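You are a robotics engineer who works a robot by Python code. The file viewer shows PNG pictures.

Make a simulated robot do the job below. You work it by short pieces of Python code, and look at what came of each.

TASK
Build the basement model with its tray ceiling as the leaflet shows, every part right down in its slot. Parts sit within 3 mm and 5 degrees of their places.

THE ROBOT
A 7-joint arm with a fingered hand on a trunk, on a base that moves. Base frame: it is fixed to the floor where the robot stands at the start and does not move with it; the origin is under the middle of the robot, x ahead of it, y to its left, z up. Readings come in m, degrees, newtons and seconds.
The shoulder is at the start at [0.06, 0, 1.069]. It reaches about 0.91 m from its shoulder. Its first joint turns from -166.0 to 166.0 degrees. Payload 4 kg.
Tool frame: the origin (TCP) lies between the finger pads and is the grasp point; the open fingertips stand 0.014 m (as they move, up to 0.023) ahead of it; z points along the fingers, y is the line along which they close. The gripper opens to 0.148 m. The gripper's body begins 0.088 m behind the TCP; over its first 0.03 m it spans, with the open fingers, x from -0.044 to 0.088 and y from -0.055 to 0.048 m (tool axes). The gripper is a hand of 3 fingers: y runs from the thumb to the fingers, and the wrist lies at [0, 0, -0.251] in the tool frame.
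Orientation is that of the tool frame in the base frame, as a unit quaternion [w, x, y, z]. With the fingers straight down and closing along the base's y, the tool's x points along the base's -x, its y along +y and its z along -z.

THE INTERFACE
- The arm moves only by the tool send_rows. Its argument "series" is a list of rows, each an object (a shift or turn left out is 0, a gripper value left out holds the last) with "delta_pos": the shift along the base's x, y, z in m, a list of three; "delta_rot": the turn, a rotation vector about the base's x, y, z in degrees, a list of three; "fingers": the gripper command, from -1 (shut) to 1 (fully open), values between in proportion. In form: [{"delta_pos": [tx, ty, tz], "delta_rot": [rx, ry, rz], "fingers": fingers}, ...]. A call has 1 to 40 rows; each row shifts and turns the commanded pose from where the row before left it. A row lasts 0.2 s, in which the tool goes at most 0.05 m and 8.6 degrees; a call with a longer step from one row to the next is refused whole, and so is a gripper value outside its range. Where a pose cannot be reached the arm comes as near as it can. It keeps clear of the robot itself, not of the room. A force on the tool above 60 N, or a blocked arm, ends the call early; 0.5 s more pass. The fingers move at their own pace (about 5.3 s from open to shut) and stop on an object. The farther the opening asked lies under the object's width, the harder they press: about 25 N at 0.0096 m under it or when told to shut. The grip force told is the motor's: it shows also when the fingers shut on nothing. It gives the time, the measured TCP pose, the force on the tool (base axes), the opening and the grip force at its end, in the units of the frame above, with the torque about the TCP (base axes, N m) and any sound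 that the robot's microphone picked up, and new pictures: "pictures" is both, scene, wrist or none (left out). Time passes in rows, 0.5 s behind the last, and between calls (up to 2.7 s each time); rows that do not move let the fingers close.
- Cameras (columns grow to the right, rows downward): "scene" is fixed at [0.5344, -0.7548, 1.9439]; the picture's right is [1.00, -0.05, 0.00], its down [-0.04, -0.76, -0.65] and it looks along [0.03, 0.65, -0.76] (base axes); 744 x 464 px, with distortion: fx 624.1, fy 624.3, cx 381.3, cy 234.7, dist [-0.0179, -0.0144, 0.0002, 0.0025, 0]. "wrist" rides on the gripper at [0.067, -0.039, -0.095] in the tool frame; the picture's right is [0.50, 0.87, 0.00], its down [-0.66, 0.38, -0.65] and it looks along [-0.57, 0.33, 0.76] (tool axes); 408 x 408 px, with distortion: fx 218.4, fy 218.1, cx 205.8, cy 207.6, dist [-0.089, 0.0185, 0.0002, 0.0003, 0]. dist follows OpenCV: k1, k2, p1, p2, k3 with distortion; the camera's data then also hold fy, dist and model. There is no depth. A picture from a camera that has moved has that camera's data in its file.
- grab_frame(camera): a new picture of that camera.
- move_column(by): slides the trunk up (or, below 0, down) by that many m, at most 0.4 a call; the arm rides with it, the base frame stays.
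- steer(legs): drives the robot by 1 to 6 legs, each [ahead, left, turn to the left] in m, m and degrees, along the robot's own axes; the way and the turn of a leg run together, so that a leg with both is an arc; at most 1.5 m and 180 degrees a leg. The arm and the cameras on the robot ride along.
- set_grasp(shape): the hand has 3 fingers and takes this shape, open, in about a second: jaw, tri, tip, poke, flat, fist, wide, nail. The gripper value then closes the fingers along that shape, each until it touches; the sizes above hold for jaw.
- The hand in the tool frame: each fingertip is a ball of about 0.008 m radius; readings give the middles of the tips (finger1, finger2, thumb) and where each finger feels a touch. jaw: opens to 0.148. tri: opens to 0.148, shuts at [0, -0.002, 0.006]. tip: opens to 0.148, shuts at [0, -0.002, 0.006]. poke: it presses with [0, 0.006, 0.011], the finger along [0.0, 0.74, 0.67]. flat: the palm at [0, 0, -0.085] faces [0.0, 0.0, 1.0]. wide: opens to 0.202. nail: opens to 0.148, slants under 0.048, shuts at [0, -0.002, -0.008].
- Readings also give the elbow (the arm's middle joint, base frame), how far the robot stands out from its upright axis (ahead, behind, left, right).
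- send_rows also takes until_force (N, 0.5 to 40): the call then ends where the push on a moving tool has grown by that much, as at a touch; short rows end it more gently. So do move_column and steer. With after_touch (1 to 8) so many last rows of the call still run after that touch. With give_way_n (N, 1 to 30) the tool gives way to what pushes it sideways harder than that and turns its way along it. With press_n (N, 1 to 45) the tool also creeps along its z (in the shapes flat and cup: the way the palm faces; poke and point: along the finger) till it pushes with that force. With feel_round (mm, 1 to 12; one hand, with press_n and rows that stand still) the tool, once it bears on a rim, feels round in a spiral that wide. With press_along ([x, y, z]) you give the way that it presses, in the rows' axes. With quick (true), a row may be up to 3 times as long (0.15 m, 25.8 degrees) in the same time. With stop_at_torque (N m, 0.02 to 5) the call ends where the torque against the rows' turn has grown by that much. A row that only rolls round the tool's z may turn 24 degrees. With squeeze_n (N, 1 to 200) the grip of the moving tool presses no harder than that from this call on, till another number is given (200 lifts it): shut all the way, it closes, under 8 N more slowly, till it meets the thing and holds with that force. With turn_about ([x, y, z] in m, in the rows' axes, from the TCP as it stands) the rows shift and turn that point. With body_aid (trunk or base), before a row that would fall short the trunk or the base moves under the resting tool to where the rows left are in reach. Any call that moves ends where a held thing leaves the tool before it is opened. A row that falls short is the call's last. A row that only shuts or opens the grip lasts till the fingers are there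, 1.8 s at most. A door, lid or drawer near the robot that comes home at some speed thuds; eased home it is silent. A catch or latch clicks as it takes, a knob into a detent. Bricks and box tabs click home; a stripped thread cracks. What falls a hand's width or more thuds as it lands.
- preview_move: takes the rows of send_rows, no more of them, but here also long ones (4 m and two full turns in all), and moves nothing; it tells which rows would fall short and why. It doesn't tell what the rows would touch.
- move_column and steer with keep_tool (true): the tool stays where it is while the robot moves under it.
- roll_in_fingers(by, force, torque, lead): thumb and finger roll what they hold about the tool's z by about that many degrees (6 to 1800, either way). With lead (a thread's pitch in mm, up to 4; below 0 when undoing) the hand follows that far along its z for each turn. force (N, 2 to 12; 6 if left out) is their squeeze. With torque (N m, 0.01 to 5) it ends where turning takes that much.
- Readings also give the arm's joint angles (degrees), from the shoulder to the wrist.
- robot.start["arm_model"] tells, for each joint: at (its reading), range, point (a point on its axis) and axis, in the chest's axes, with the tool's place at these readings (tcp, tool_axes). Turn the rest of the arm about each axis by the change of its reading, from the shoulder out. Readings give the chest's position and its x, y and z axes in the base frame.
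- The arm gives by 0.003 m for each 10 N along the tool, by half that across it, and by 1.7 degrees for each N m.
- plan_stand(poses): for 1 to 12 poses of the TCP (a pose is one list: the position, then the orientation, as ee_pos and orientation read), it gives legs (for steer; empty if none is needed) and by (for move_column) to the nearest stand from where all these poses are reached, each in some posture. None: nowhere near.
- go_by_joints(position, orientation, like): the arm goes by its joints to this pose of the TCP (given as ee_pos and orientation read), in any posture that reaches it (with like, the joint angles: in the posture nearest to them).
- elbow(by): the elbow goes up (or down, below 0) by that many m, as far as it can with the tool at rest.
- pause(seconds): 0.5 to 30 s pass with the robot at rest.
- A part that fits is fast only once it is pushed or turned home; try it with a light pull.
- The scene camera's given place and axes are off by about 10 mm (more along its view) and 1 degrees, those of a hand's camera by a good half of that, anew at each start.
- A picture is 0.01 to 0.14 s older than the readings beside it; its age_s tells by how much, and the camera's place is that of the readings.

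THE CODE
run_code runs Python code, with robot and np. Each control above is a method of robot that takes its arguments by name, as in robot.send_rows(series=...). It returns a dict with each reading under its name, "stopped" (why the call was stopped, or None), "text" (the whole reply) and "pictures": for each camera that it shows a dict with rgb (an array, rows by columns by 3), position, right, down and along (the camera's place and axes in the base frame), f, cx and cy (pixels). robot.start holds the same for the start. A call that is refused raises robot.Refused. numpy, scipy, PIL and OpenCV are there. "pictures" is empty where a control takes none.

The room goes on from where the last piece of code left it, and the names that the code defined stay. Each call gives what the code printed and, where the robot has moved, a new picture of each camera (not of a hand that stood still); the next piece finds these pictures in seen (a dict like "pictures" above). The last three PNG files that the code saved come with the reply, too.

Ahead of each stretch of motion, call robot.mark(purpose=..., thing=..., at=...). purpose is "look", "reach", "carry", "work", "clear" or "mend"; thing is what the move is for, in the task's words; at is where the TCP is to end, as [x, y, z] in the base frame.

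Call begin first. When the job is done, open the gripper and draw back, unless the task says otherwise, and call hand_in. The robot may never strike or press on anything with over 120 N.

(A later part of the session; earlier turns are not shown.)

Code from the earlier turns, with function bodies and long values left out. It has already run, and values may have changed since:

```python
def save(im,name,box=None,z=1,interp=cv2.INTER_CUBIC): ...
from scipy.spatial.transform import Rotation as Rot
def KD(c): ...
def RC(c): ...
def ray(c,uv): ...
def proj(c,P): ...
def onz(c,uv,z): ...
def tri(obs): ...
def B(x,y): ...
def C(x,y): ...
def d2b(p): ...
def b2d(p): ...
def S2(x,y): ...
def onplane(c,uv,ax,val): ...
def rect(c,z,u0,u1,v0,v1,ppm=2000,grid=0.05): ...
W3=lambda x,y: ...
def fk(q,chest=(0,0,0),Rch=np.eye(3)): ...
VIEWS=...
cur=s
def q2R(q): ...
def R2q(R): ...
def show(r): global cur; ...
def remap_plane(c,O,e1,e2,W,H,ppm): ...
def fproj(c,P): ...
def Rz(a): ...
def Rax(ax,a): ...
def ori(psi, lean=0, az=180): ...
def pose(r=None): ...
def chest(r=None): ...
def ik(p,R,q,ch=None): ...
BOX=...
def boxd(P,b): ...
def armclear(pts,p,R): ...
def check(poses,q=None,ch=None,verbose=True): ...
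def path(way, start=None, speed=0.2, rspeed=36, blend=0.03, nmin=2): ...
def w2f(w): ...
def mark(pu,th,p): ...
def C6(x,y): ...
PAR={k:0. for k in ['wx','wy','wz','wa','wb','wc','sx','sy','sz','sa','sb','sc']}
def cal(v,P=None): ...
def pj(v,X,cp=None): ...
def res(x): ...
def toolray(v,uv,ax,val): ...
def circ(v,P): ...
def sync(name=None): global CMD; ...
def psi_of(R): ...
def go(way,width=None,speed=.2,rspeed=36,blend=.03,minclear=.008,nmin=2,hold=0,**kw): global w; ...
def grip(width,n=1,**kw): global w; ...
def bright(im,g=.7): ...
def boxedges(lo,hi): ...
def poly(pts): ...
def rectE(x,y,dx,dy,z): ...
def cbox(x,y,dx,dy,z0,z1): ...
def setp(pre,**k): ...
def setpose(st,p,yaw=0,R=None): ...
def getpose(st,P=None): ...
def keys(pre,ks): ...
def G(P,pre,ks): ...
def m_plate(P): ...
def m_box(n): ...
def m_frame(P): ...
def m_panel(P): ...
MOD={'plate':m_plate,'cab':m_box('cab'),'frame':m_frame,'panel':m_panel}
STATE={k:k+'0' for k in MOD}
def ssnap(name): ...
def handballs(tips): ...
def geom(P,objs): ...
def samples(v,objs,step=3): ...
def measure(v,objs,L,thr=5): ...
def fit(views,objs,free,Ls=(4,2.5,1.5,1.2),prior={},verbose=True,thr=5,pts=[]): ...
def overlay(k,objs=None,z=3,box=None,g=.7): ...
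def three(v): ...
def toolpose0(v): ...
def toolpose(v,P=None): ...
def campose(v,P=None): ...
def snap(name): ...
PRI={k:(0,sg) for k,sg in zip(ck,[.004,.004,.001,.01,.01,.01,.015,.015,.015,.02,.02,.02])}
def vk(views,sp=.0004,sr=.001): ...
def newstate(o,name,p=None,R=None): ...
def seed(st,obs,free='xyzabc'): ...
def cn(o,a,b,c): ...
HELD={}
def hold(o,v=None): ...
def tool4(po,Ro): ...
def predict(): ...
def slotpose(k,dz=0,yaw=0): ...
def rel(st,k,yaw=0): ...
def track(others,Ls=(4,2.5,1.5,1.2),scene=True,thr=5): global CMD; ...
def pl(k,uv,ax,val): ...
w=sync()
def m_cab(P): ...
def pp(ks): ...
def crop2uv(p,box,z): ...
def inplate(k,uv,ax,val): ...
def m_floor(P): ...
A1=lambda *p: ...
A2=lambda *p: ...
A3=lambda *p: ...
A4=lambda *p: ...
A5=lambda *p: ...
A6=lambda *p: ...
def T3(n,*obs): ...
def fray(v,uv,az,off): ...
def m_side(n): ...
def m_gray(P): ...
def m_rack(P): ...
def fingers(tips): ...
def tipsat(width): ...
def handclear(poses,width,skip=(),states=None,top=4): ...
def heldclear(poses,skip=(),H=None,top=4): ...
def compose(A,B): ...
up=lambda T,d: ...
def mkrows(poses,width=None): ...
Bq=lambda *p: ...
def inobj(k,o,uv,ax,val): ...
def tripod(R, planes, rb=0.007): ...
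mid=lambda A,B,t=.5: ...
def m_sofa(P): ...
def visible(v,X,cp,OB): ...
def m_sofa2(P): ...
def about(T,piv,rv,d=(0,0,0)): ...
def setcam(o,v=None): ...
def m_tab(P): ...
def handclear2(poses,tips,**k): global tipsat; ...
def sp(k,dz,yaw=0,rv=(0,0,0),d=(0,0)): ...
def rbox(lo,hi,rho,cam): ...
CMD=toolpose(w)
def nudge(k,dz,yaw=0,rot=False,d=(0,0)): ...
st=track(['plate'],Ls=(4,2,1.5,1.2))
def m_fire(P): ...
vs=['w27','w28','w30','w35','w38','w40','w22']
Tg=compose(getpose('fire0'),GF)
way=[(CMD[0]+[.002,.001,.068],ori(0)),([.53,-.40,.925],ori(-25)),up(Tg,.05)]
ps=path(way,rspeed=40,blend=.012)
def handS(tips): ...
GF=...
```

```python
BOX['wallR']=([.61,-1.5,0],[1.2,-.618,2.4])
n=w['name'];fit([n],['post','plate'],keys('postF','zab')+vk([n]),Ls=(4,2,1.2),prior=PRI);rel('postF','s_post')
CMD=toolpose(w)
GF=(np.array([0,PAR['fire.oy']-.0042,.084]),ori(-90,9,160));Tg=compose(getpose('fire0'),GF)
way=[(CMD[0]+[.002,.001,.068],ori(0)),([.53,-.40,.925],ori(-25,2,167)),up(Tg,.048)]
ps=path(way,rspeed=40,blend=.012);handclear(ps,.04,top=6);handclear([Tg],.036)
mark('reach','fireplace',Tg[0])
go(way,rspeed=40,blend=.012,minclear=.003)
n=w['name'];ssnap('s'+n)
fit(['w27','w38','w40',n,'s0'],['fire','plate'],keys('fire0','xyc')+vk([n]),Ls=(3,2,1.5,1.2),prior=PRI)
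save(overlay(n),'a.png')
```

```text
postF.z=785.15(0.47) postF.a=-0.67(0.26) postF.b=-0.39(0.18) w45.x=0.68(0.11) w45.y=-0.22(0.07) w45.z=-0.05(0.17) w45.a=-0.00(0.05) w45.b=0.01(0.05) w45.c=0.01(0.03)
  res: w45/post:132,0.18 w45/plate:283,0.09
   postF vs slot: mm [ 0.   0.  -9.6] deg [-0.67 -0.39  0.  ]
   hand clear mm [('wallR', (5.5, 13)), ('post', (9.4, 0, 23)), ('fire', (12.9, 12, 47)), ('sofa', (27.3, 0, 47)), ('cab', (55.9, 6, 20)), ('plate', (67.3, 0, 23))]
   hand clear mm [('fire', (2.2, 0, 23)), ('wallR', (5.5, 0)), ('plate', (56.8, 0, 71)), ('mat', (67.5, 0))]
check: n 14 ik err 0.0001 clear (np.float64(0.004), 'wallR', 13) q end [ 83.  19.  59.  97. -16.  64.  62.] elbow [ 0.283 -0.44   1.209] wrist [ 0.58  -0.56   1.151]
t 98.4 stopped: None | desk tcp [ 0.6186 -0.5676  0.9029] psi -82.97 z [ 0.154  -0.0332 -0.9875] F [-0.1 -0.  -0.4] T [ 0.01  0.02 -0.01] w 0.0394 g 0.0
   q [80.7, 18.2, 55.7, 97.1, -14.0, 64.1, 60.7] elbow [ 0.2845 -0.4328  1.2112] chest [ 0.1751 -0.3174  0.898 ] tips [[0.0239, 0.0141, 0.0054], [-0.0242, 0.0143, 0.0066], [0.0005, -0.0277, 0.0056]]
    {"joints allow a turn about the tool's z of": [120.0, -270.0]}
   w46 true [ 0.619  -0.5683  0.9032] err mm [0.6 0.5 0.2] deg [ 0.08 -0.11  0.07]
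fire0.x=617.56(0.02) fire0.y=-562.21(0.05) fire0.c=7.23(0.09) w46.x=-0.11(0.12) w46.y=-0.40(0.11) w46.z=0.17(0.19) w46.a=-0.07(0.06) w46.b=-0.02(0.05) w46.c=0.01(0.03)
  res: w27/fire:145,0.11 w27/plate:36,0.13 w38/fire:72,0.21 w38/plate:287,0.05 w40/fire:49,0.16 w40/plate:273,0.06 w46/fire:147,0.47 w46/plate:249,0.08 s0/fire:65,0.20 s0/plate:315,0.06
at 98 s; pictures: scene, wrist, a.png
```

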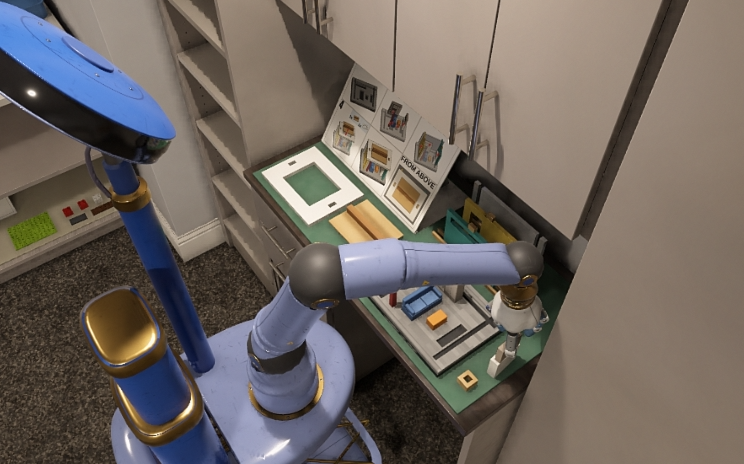

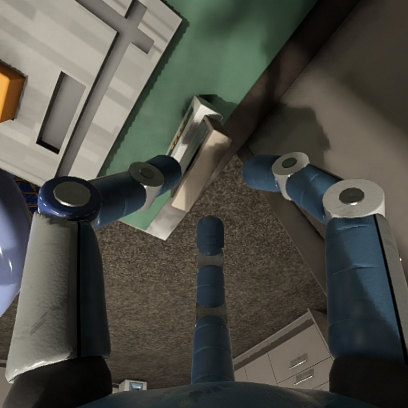

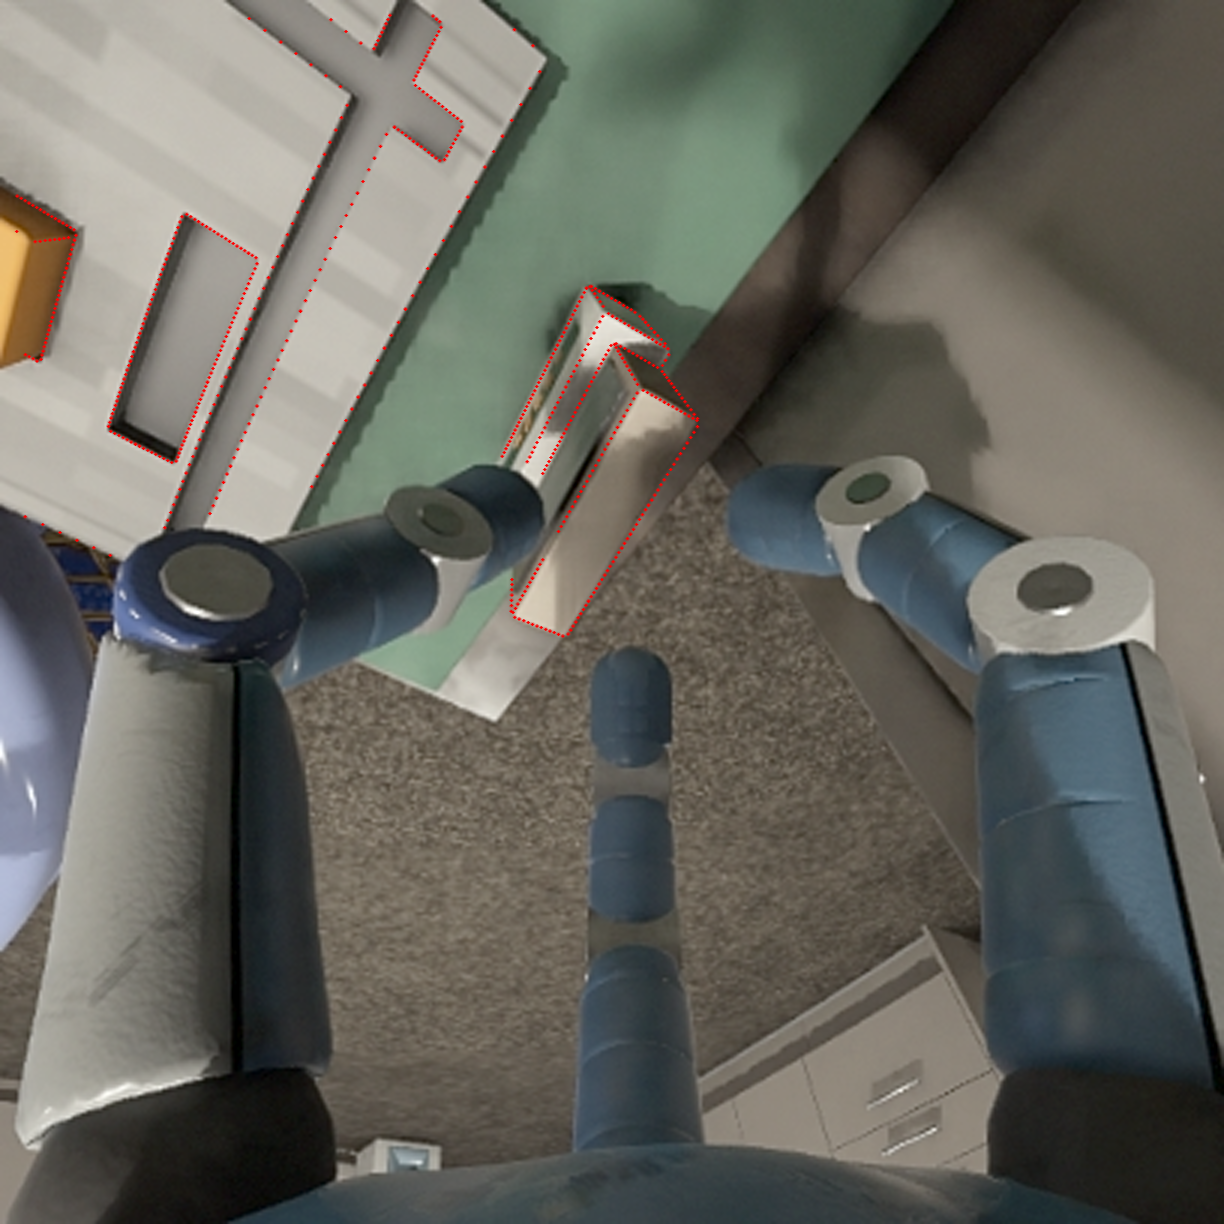

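```python
Tg=compose(getpose('fire0'),GF);CMD=toolpose(w)
go([(Tg[0]+[0,-.0005,0],Tg[1])],speed=.08,minclear=.002,width=.037)
n0=w['name']
newstate('fire','fire1')
grip(.009,n=3,squeeze_n=6)
n=w['name'];ssnap('s'+n)
save(np.hstack([bright(VIEWS[k]['rgb'],.8)[90:290,140:260] for k in(n0,n)]),'a.png',None,6)
```

```text
check: n 5 ik err 0.0000 clear (np.float64(0.003), 'wallR', 4) q end [ 79.  21.  54. 103. -17.  57.  63.] elbow [ 0.292 -0.45   1.205] wrist [ 0.58  -0.561  1.103]
t 99.8 stopped: None | desk tcp [ 0.618  -0.5701  0.8544] psi -82.97 z [ 0.154  -0.0332 -0.9875] F [0.5 0.6 0.3] T [-0.02  0.01  0.01] w 0.0373 g 0.0
   q [78.7, 20.9, 53.3, 102.8, -17.0, 56.5, 62.9] elbow [ 0.2908 -0.449   1.2067] chest [ 0.175  -0.3174  0.8978] tips [[0.0234, 0.0129, 0.0054], [-0.0225, 0.0125, 0.0062], [0.0003, -0.0254, 0.0064]]
    {"joints allow a turn about the tool's z of": [120.0, -270.0]}
   w47 true [ 0.6191 -0.5692  0.8543] err mm [ 0.7  0.1 -0.7] deg [ 0.08 -0.12  0.05]
t 101.2 stopped: None | desk tcp [ 0.6181 -0.5702  0.8545] psi -82.97 z [ 0.154  -0.0332 -0.9875] F [0.2 0.6 0.1] T [ 0.01  0.   -0.02] w 0.0202 g 6.1
   q [78.8, 20.9, 53.3, 102.9, -17.0, 56.4, 62.9] elbow [ 0.2908 -0.449   1.2067] chest [ 0.175  -0.3174  0.8978] tips [[0.0092, 0.0072, 0.0043], [-0.0107, 0.0081, 0.0034], [0.0004, -0.0181, 0.0056]]
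    {'mean force': [-0.03, 0.03, 0.13], 'touch': [[0.0102, 0.0018, 0.0043], [-0.0114, 0.0017, 0.0042], [-0.0008, -0.0115, 0.005]], "joints allow a turn about the tool's z of": [120.0, -270.0]}
   w48 true [ 0.6189 -0.5694  0.8542]
at 101 s; pictures: scene, wrist, a.png
```

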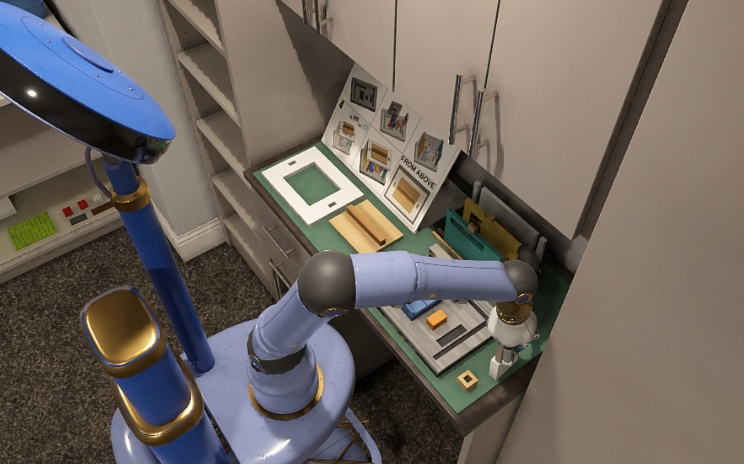

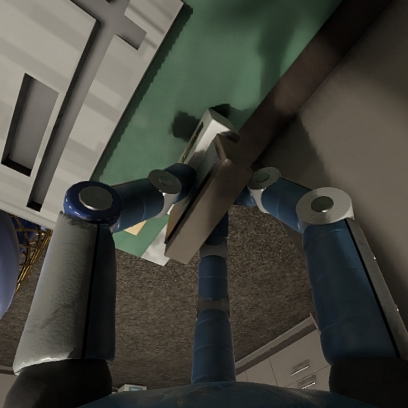

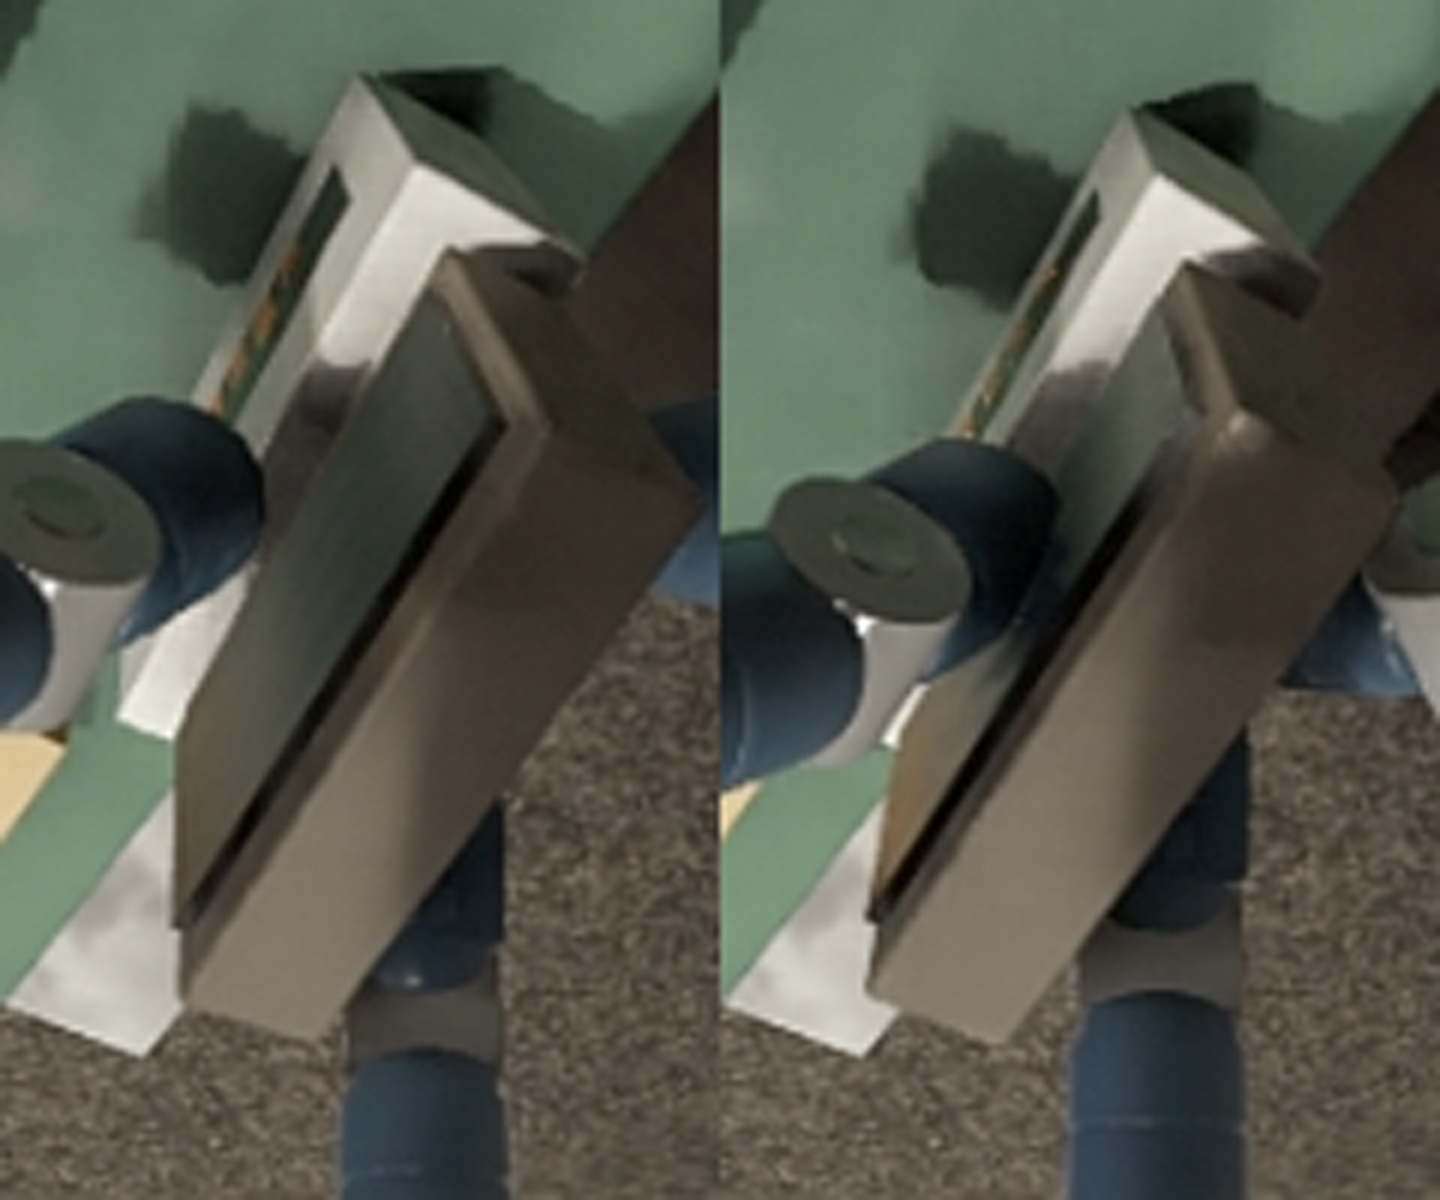

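```python
def m_fire(P):
    dx,dy,h,hm,tx,ty,oy=G(P,'fire','dx dy h hm tx ty oy');a=cbox(0,0,dx,dy,0,hm);b=cbox(0,oy,tx,ty,hm,h)
    return boxedges(*a)+boxedges(*b),[a,b,cbox(0,oy+ty/2,.052,.003,hm+.006,h-.006)]
MOD['fire']=m_fire;setp('fire',dx=.07,dy=.02,tx=.06,ty=.014,oy=-.003)
vs=['w27','w28','w46',n0]
fit(vs+['s0','w38','w40'],['fire','plate'],keys('fire0','xyc')+keys('fire','dx dy h hm tx ty oy')+vk(vs),Ls=(2,1.5,1.2),prior=PRI,thr=3)
Q=lambda x,y:crop2uv((x-720,y),(140,90),6)
seed('fire1',[(n,[.035,.01,0],Q(1131,110)),(n,[.035,.01,.058],Q(1155,174)),(n,[.035,-.01,.058],Q(1322,272)),(n,[.03,.004,.104],Q(1240,412)),(n,[-.03,.004,.104],Q(868,992)),(n,[-.03,-.01,.104],Q(1003,1046)),(n,[.03,-.01,.104],Q(1397,490))])
fit([n,'s'+n],['fire','plate'],keys('fire1','xyzabc')+vk([n]),Ls=(2,1.5,1.2),prior=PRI,thr=3)
hold('fire');CMD=toolpose(w)
T=tool4(*sp('s_fire',.005));Tf=tool4(*sp('s_fire',-.01))
way=[(CMD[0]+[-.002,.004,.035],CMD[1]),tool4(*sp('s_fire',.022,4,(-3,0,0),(.03,-.07))),up(T,.014),T]
ps=path(way,speed=.12,blend=.012);handclear2(ps,cur['fingertips'],skip=['fire']);heldclear(ps);check(ps)
save(overlay(n,['fire'],6,(140,90,260,290)),'a.png')
```

```text
fire0.x=617.56(0.07) fire0.y=-561.80(0.06) fire0.c=7.30(0.10) fire.dx=69.85(0.13) fire.dy=19.56(0.10) fire.h=103.65(0.10) fire.hm=58.17(0.17) fire.tx=59.73(0.12) fire.ty=14.01(0.06) fire.oy=-3.24(0.06) w27.x=-0.01(0.09) w27.y=0.14(0.14) w27.z=-0.57(0.20) w27.a=0.01(0.04) w27.b=0.03(0.05) w27.c=0.03(0.05) w28.x=0.04(0.10) w28.y=0.22(0.14) w28.z=-0.28(0.19) w28.a=-0.07(0.05) w28.b=-0.02(0.05) w28.c=-0.01(0.05) w46.x=0.05(0.11) w46.y=-0.53(0.09) w46.z=0.18(0.17) w46.a=-0.01(0.05) w46.b=0.01(0.05) w46.c=0.02(0.03) w47.x=-0.11(0.09) w47.y=-0.20(0.06) w47.z=-0.01(0.13) w47.a=-0.03(0.05) w47.b=0.02(0.05) w47.c=0.05(0.03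)
  res: w27/fire:132,0.24 w27/plate:40,0.16 w28/fire:139,0.16 w28/plate:17,0.22 w46/fire:143,0.13 w46/plate:250,0.08 w47/fire:207,0.26 w47/plate:217,0.10 s0/fire:64,0.18 s0/plate:315,0.06 w38/fire:76,0.15 w38/plate:287,0.05 w40/fire:64,0.25 w40/plate:273,0.06
seed {'fire1.x': 0.6175, 'fire1.y': -0.5703, 'fire1.z': 0.7703, 'fire1.a': -0.1016, 'fire1.b': -0.0077, 'fire1.c': 0.1244} res [-0.7 -0.7 -0.3  0.3  0.8  1.3 -1.1 -1.6 -0.4 -0.3  0.9 -0.3  0.8  1.3]
fire1.x=618.03(0.17) fire1.y=-569.27(0.14) fire1.z=771.39(0.32) fire1.a=-5.36(0.11) fire1.b=-0.70(0.13) fire1.c=6.70(0.16) w48.x=-0.03(0.12) w48.y=-0.16(0.08) w48.z=-0.05(0.18) w48.a=-0.01(0.05) w48.b=-0.01(0.05) w48.c=0.06(0.03)
  res: w48/fire:166,0.22 w48/plate:235,0.10 sw48/fire:30,0.17 sw48/plate:113,0.07
   in hand [-13.1509  -4.7921  81.6005] [-180.     -8.56    2.42]
   hand clear mm [('wallR', (5.3, 0)), ('cab', (59.2, 8, 62)), ('tab', (61.4, 8, 71)), ('plate', (66.9, 0, 71))]
   held clear mm [('plate', (5.0, 8)), ('tab', (25.3, 7)), ('holder', (32.3, 3)), ('wallR', (38.5, 0))]
check: n 9 ik err 0.0001 clear (np.float64(0.004), 'wallR', 0) q end [ 90.  -2.  60. 117.  10.  59.  55.] elbow [ 0.267 -0.321  1.235] wrist [ 0.533 -0.475  1.13 ]
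at 101 s; pictures: a.png
```

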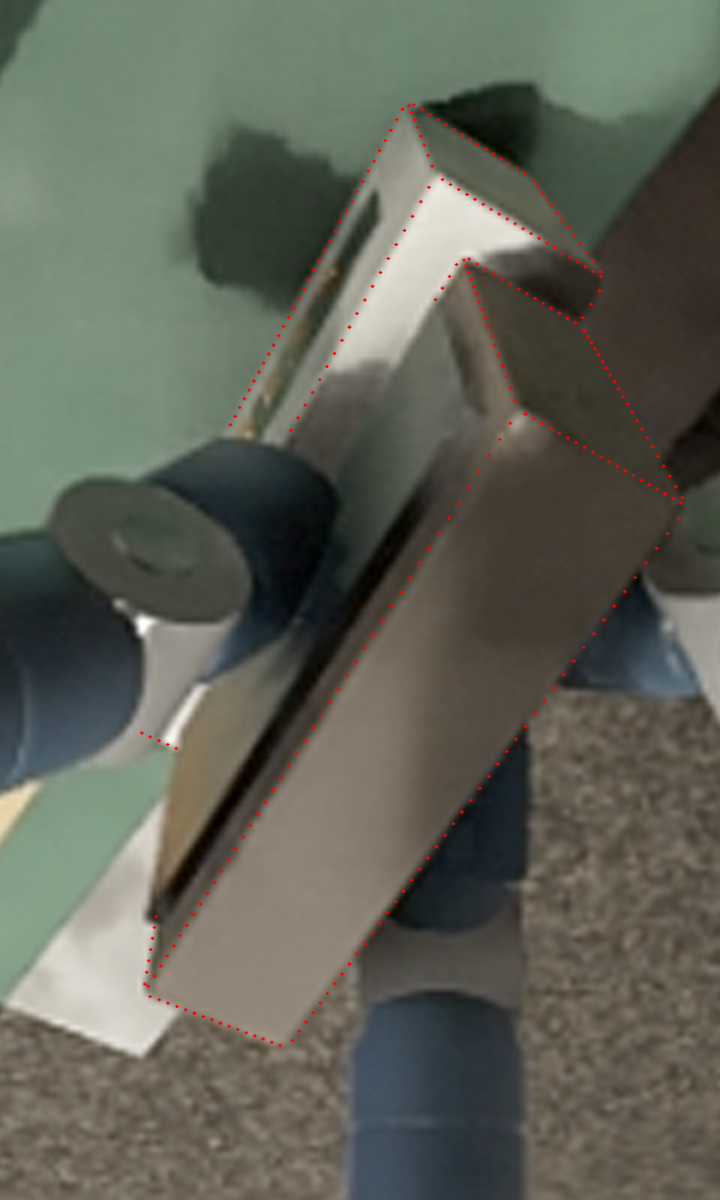

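```python
mark('carry','fireplace',Tf[0])
go(way,speed=.12,blend=.012,minclear=.002)
st=track(['plate'],thr=3);rel(st,'s_fire')
save(overlay(w['name'],None,6,(140,80,280,290)),'a.png');save(overlay('s'+w['name'],None,10,(415,280,505,365)),'b.png')
```

```text
check: n 9 ik err 0.0001 clear (np.float64(0.004), 'wallR', 0) q end [ 90.  -2.  60. 117.  10.  59.  55.] elbow [ 0.267 -0.321  1.235] wrist [ 0.533 -0.475  1.13 ]
t 103.4 stopped: None | desk tcp [ 0.5692 -0.4646  0.8837] psi -89.49 z [ 0.1468  0.0401 -0.9883] F [ 0.3  0.9 -0.9] T [-0.04  0.01 -0.02] w 0.0203 g 5.8
   q [88.5, -2.9, 58.5, 116.6, 10.1, 59.1, 55.5] elbow [ 0.2654 -0.3208  1.2339] chest [ 0.1751 -0.3175  0.8981] tips [[0.0095, 0.0088, 0.0043], [-0.0103, 0.0084, 0.0027], [0.0004, -0.0181, 0.0056]]
    {'touch': [[0.0089, 0.0026, 0.0044], [-0.0107, 0.0018, 0.0035], [0.0001, -0.0119, 0.0051]], "joints allow a turn about the tool's z of": [170.0, -230.0]}
   w49 true [ 0.5691 -0.4649  0.8839] err mm [-1.1 -0.5  1.8] deg [-0.14  0.11 -0.35]
fire_w49.x=569.73(0.16) fire_w49.y=-458.59(0.13) fire_w49.z=801.85(0.27) fire_w49.a=-1.46(0.10) fire_w49.b=-0.93(0.14) fire_w49.c=-0.08(0.17) w49.x=0.30(0.11) w49.y=-0.05(0.10) w49.z=0.16(0.13) w49.a=0.01(0.05) w49.b=0.02(0.05) w49.c=-0.04(0.03)
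  res: w49/fire:179,0.17 w49/plate:281,0.11 sw49/fire:26,0.11 sw49/plate:177,0.07
   in hand [-11.7373  -3.1209  81.5721] [-179.91   -7.5     3.75]
   fire_w49 vs slot: mm [ 0.44 -2.39  7.1 ] deg [-1.45 -0.94 -0.49]
at 103 s; pictures: scene, wrist, a.png, b.png
```

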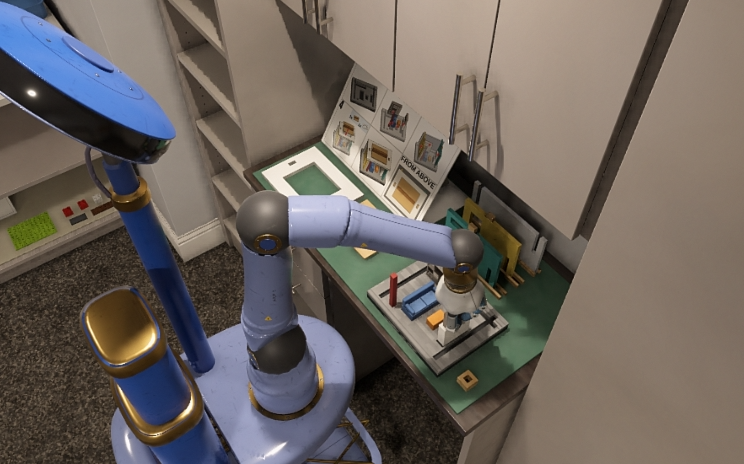

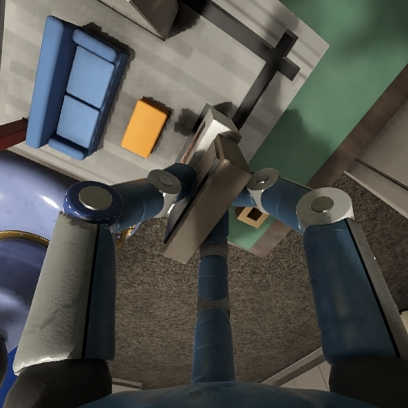

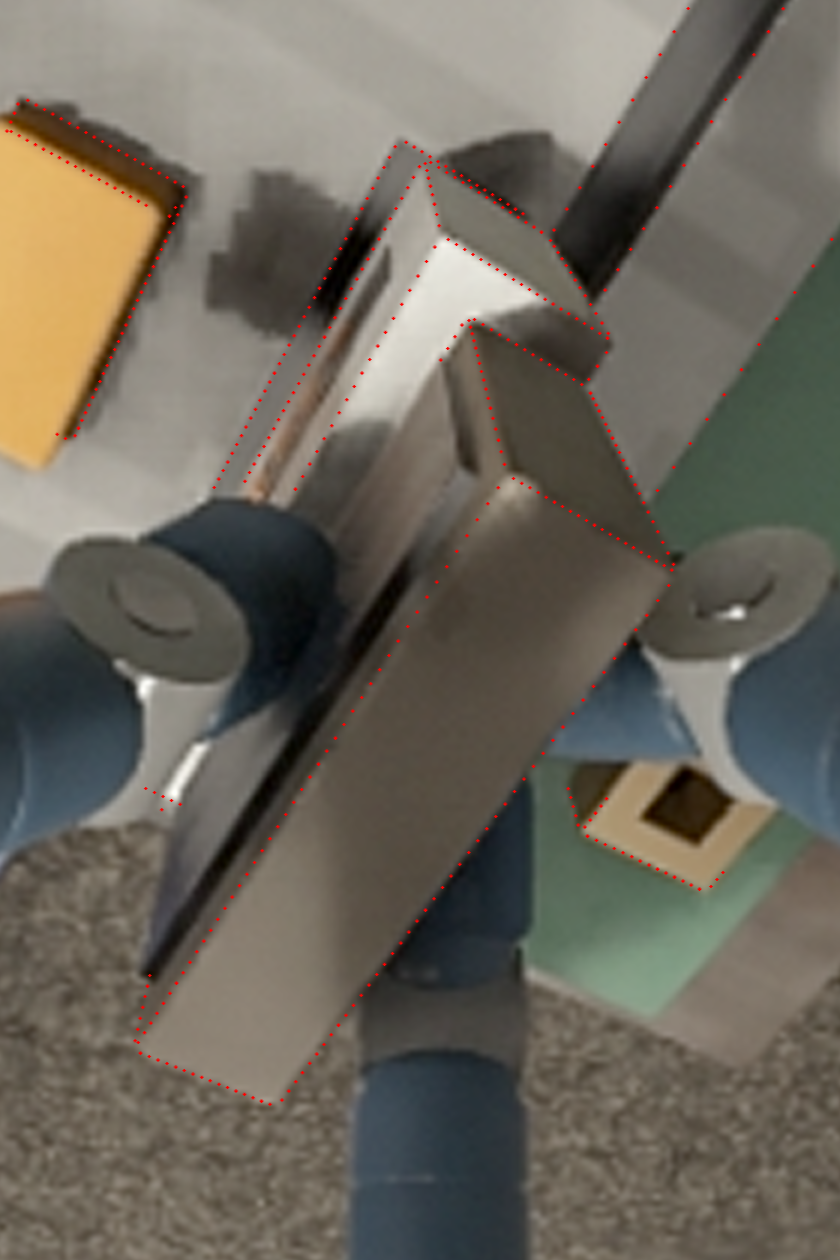

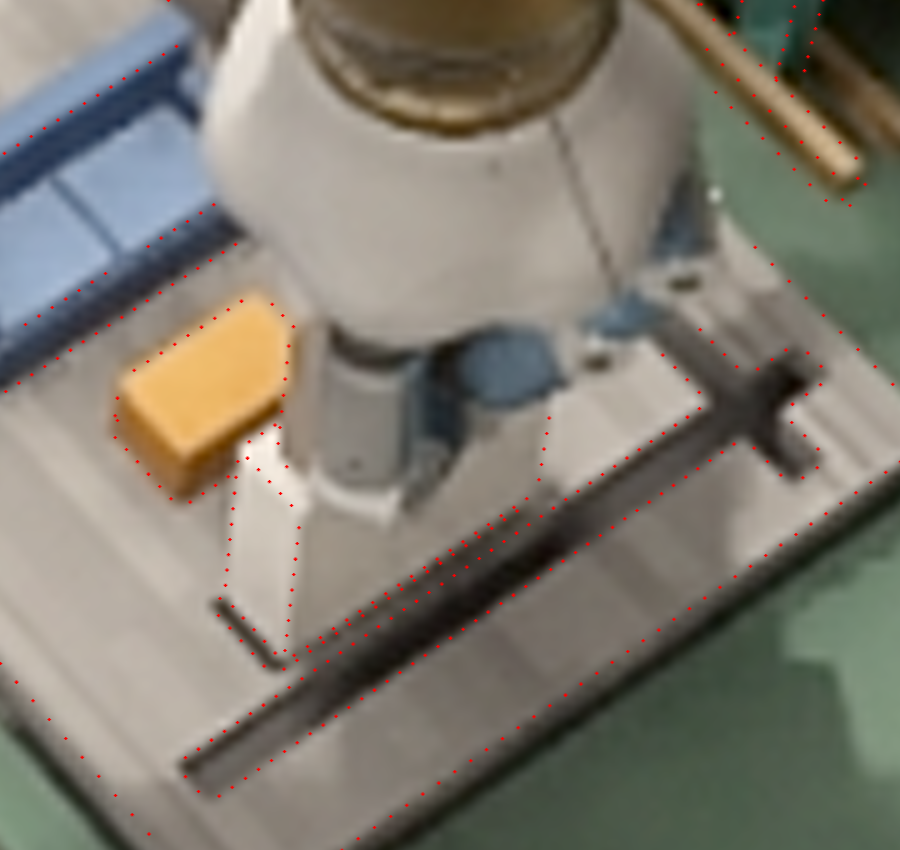

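```python
def nudge2(k,dz,yaw=0,keep=1.,d=(0,0),rv=None):
    st=STATE[HELD['o']];po,Ro=getpose(st);p,R=sp(k,dz,yaw,d=d)
    if rv is None: rv=np.degrees(Rot.from_matrix(Ro@R.T).as_rotvec())*keep;rv[2]=0
    return tool4(*sp(k,dz,yaw,rv,d))
go([nudge2('s_fire',.0018)],speed=.02,rspeed=4)
st=track(['plate'],Ls=(3,2,1.5,1.2),thr=3);rel(st,'s_fire')
save(overlay(w['name'],None,10,(165,90,255,180)),'a.png');save(w['rgb'],'b.png',(165,90,255,180),10)
```

```text
check: n 3 ik err 0.0000 clear (np.float64(0.077), 'cupboard', 0) q end [ 88.  -3.  59. 117.  10.  58.  56.] elbow [ 0.266 -0.32   1.235] wrist [ 0.532 -0.473  1.127]
t 104.3 stopped: None | desk tcp [ 0.5687 -0.4627  0.8767] psi -89.01 z [ 0.1472  0.0426 -0.9882] F [ 0.8 -0.  -0.8] T [ 0.02 -0.01  0.01] w 0.0203 g 6.6
   q [88.0, -2.4, 58.8, 117.5, 9.7, 57.9, 55.6] elbow [ 0.2674 -0.322   1.2373] chest [ 0.175  -0.3174  0.8981] tips [[0.0095, 0.0088, 0.0043], [-0.0103, 0.0084, 0.0027], [0.0004, -0.0181, 0.0056]]
    {'touch': [[0.0092, 0.0015, 0.0043], [-0.0093, 0.0022, 0.004], [-0.0001, -0.0117, 0.0046]], "joints allow a turn about the tool's z of": [170.0, -220.0]}
   w50 true [ 0.5694 -0.4623  0.8773] err mm [ 0.4  0.2 -1.5] deg [-0.   -0.02  0.12]
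fire_w50.x=569.92(0.17) fire_w50.y=-456.03(0.13) fire_w50.z=795.49(0.26) fire_w50.a=-1.53(0.10) fire_w50.b=-0.93(0.15) fire_w50.c=0.50(0.17) w50.x=0.23(0.10) w50.y=0.08(0.10) w50.z=0.44(0.14) w50.a=0.02(0.05) w50.b=0.02(0.05) w50.c=-0.08(0.04)
  res: w50/fire:178,0.20 w50/plate:279,0.11 sw50/fire:26,0.18 sw50/plate:178,0.07
   in hand [-11.7612  -2.9624  81.5902] [-179.86   -7.51    3.84]
   fire_w50 vs slot: mm [0.64 0.16 0.74] deg [-1.53 -0.93  0.09]
at 104 s; pictures: scene, wrist, a.png, b.png
```

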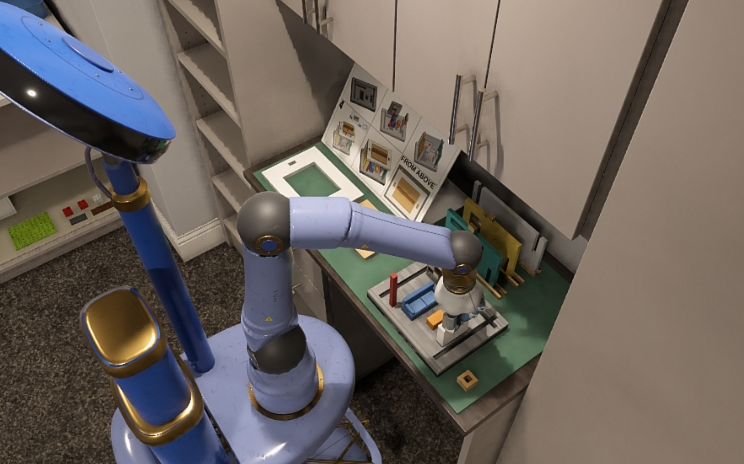

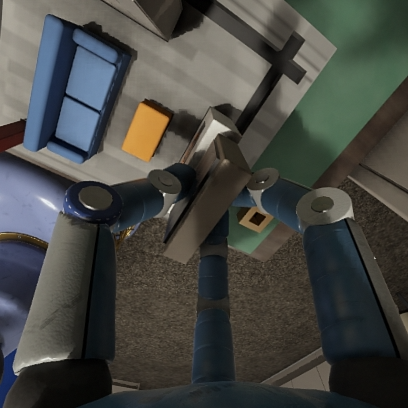

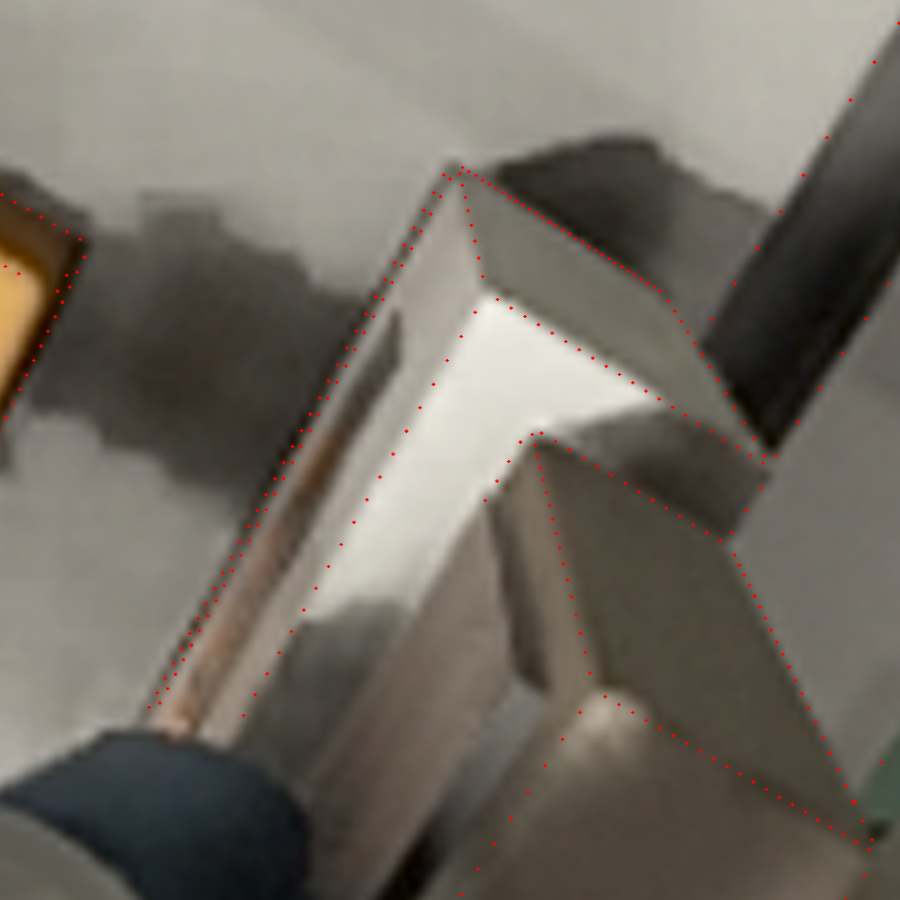

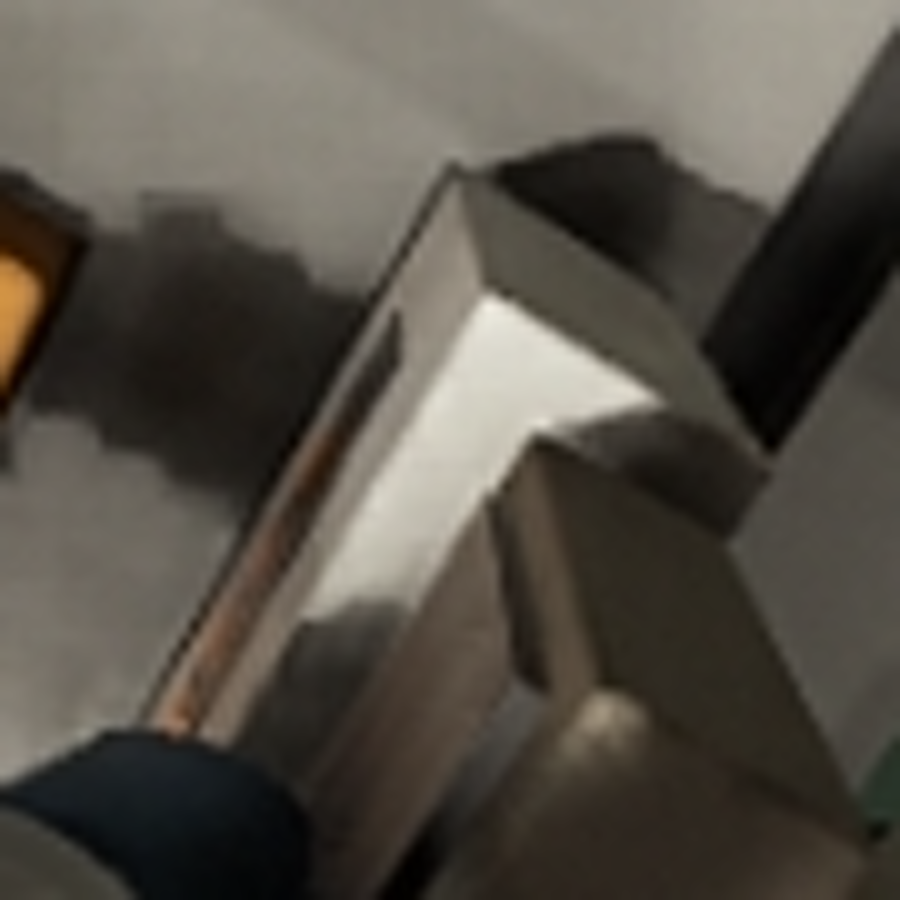

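```python
mark('carry','fireplace',nudge('s_fire',-.010)[0])
r=go([nudge('s_fire',.0006),nudge('s_fire',-.004)],speed=.012,blend=.0003,until_force=2.5)
st=track(['plate'],Ls=(2.5,1.5,1.2));rel(st,'s_fire')
save(overlay(w['name'],['fire','plate'],z=3),'a.png')
```

```text
check: n 4 ik err 0.0000 clear (np.float64(0.081), 'cupboard', 0) q end [ 88.  -2.  59. 118.   9.  57.  56.] elbow [ 0.267 -0.324  1.235] wrist [ 0.532 -0.473  1.121]
t 105.5 stopped: None | desk tcp [ 0.5665 -0.462   0.872 ] psi -89.01 z [ 0.1472  0.0426 -0.9882] F [-0.4  0.1 -1.4] T [-0.03 -0.01  0.03] w 0.0203 g 6.2
   q [87.9, -2.2, 58.7, 118.3, 9.5, 57.0, 55.7] elbow [ 0.2676 -0.3218  1.2346] chest [ 0.175  -0.3174  0.8981] tips [[0.0095, 0.0088, 0.0043], [-0.0103, 0.0084, 0.0027], [0.0004, -0.0181, 0.0056]]
    {'touch': [[0.0093, 0.0025, 0.004], [-0.0101, 0.0015, 0.0038], [-0.0001, -0.0125, 0.0052]], "joints allow a turn about the tool's z of": [170.0, -220.0]}
   w51 true [ 0.5679 -0.4622  0.8726] err mm [-1.2  0.2 -0.4] deg [-0.02  0.01  0.02]
fire_w51.x=569.12(0.26) fire_w51.y=-455.50(0.27) fire_w51.z=790.33(0.32) fire_w51.a=-1.47(0.18) fire_w51.b=-1.12(0.21) fire_w51.c=0.39(0.20) w51.x=0.73(0.10) w51.y=0.35(0.10) w51.z=0.02(0.13) w51.a=0.02(0.05) w51.b=0.00(0.05) w51.c=-0.04(0.03)
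  res: w51/fire:148,0.24 w51/plate:259,0.10 sw51/fire:16,0.15 sw51/plate:172,0.07
   in hand [-11.4839  -3.0973  81.708 ] [-179.97   -7.31    3.77]
   fire_w51 vs slot: mm [-0.16  0.7  -4.42] deg [-1.47 -1.12 -0.02]
at 106 s; pictures: scene, wrist, a.png
```

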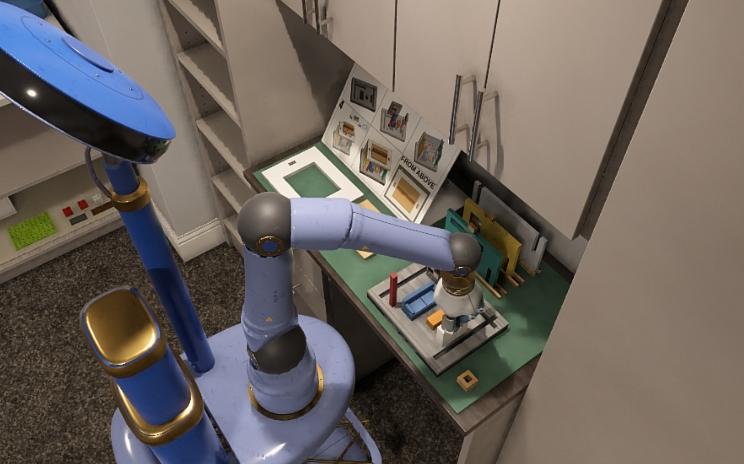

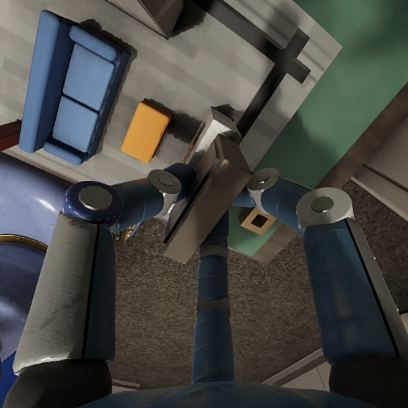

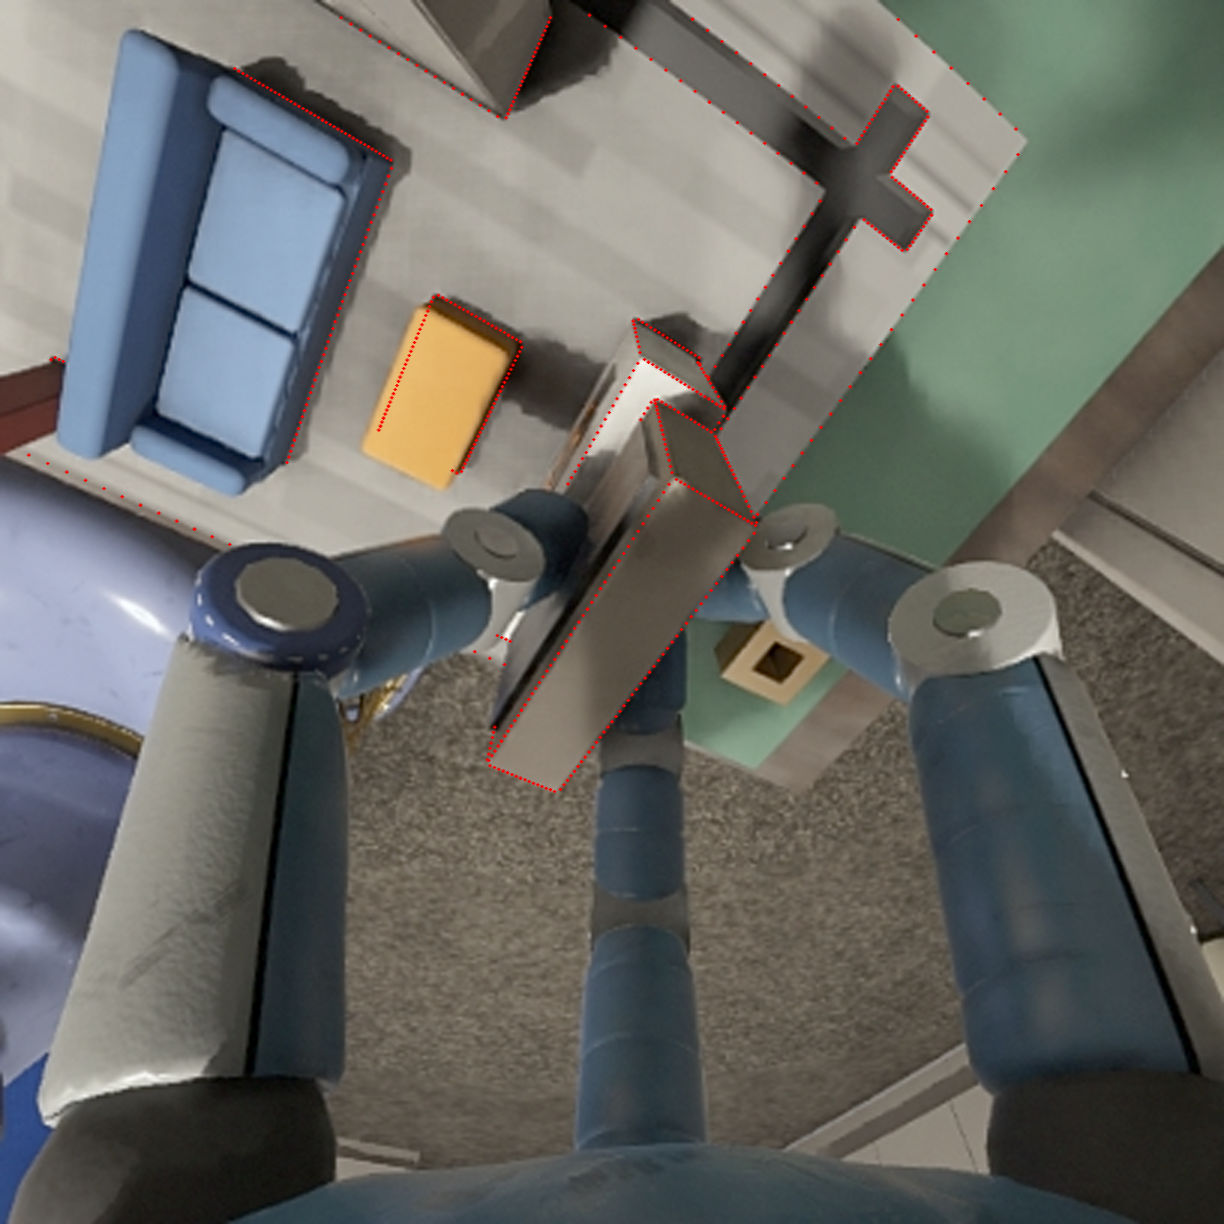

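```python
r=go([nudge('s_fire',-.007,rot=True),nudge('s_fire',-.013,rot=True)],speed=.012,blend=.0003,until_force=3.5)
st=track(['plate'],Ls=(2.5,1.5,1.2));rel(st,'s_fire')
print(r['text'][:600])
```

```text
check: n 6 ik err 0.0001 clear (np.float64(0.084), 'cupboard', 1) q end [ 87.   2.  60. 117.   6.  57.  59.] elbow [ 0.268 -0.347  1.234] wrist [ 0.539 -0.481  1.112]
t 107.4 stopped: stopped in row 6: the force on the tool changed by as much as was asked; the commanded pose now lies on the row's line, as far along as the tool got | desk tcp [ 0.5697 -0.4646  0.8656] psi -89.10 z [ 0.1244  0.0636 -0.9902] F [-1.3  0.6  0.3] T [0.01 0.   0.02] w 0.0204 g 6.4
   q [86.8, 2.2, 59.3, 116.9, 5.5, 57.4, 59.3] elbow [ 0.2664 -0.3496  1.2355] chest [ 0.175  -0.3174  0.8981] tips [[0.0089, 0.0082, 0.0032], [-0.0103, 0.0084, 0.0027], [-0.0005, -0.0182, 0.005]]
    {'touch': [[0.0088, 0.0015, 0.0038], [-0.0099, 0.0021, 0.0043], [-0.0004, -0.0119, 0.0048]], "joints allow a turn about the tool's z of": [110.0, -300.0], 'stopped in row 6': "the force on the tool changed by as much as was asked; the commanded pose now lies on the row's line, as far along as the tool got"}
   w52 true [ 0.5708 -0.4655  0.866 ] err mm [ 0.4 -0.8  2.1] deg [-0.2   0.11  0.04]
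fire_w52.x=570.06(0.26) fire_w52.y=-456.28(0.27) fire_w52.z=784.73(0.29) fire_w52.a=0.76(0.17) fire_w52.b=-0.28(0.21) fire_w52.c=0.41(0.20) w52.x=0.18(0.09) w52.y=-0.23(0.09) w52.z=0.17(0.13) w52.a=-0.00(0.05) w52.b=-0.01(0.05) w52.c=-0.03(0.03)
  res: w52/fire:147,0.22 w52/plate:271,0.12 sw52/fire:17,0.19 sw52/plate:166,0.08
   in hand [-11.0534  -4.4067  81.0707] [179.89  -6.91   2.8 ]
   fire_w52 vs slot: mm [  0.78  -0.08 -10.02] deg [ 0.76 -0.28 -0.02]
time: 107.4
ee_pos: [0.7308, -0.0794, 0.8656]
orientation: [-0.048, 0.955, 0.289, 0.051]
ft_force: [-1.4, -0.2, 0.3]
ft_torque: [0.01, 0.01, 0.02]
width: 0.0204
grip_force: 6.4
shape: jaw
fingertips: [[0.0089, 0.0082, 0.0032], [-0.0103, 0.0084, 0.0027], [-0.0005, -0.0182, 0.005]]
touch: [[0.0088, 0.0015, 0.0038], [-0.0099, 0.0021, 0.0043], [-0.0004, -0.0119, 0.0048]]
joint angles: [86.8, 2.2, 59.3, 116.9, 5.5, 57.4, 59.3]
elbow: [0.4138, -0.1481, 1.2355]
joints allow a turn about the tool's z of: [110.0, -300.0]
trunk travel left (down, up): [-0.334, 0.256]
robot x, y, heading: [0.3194, -0.173
at 107 s; pictures: scene, wrist
```

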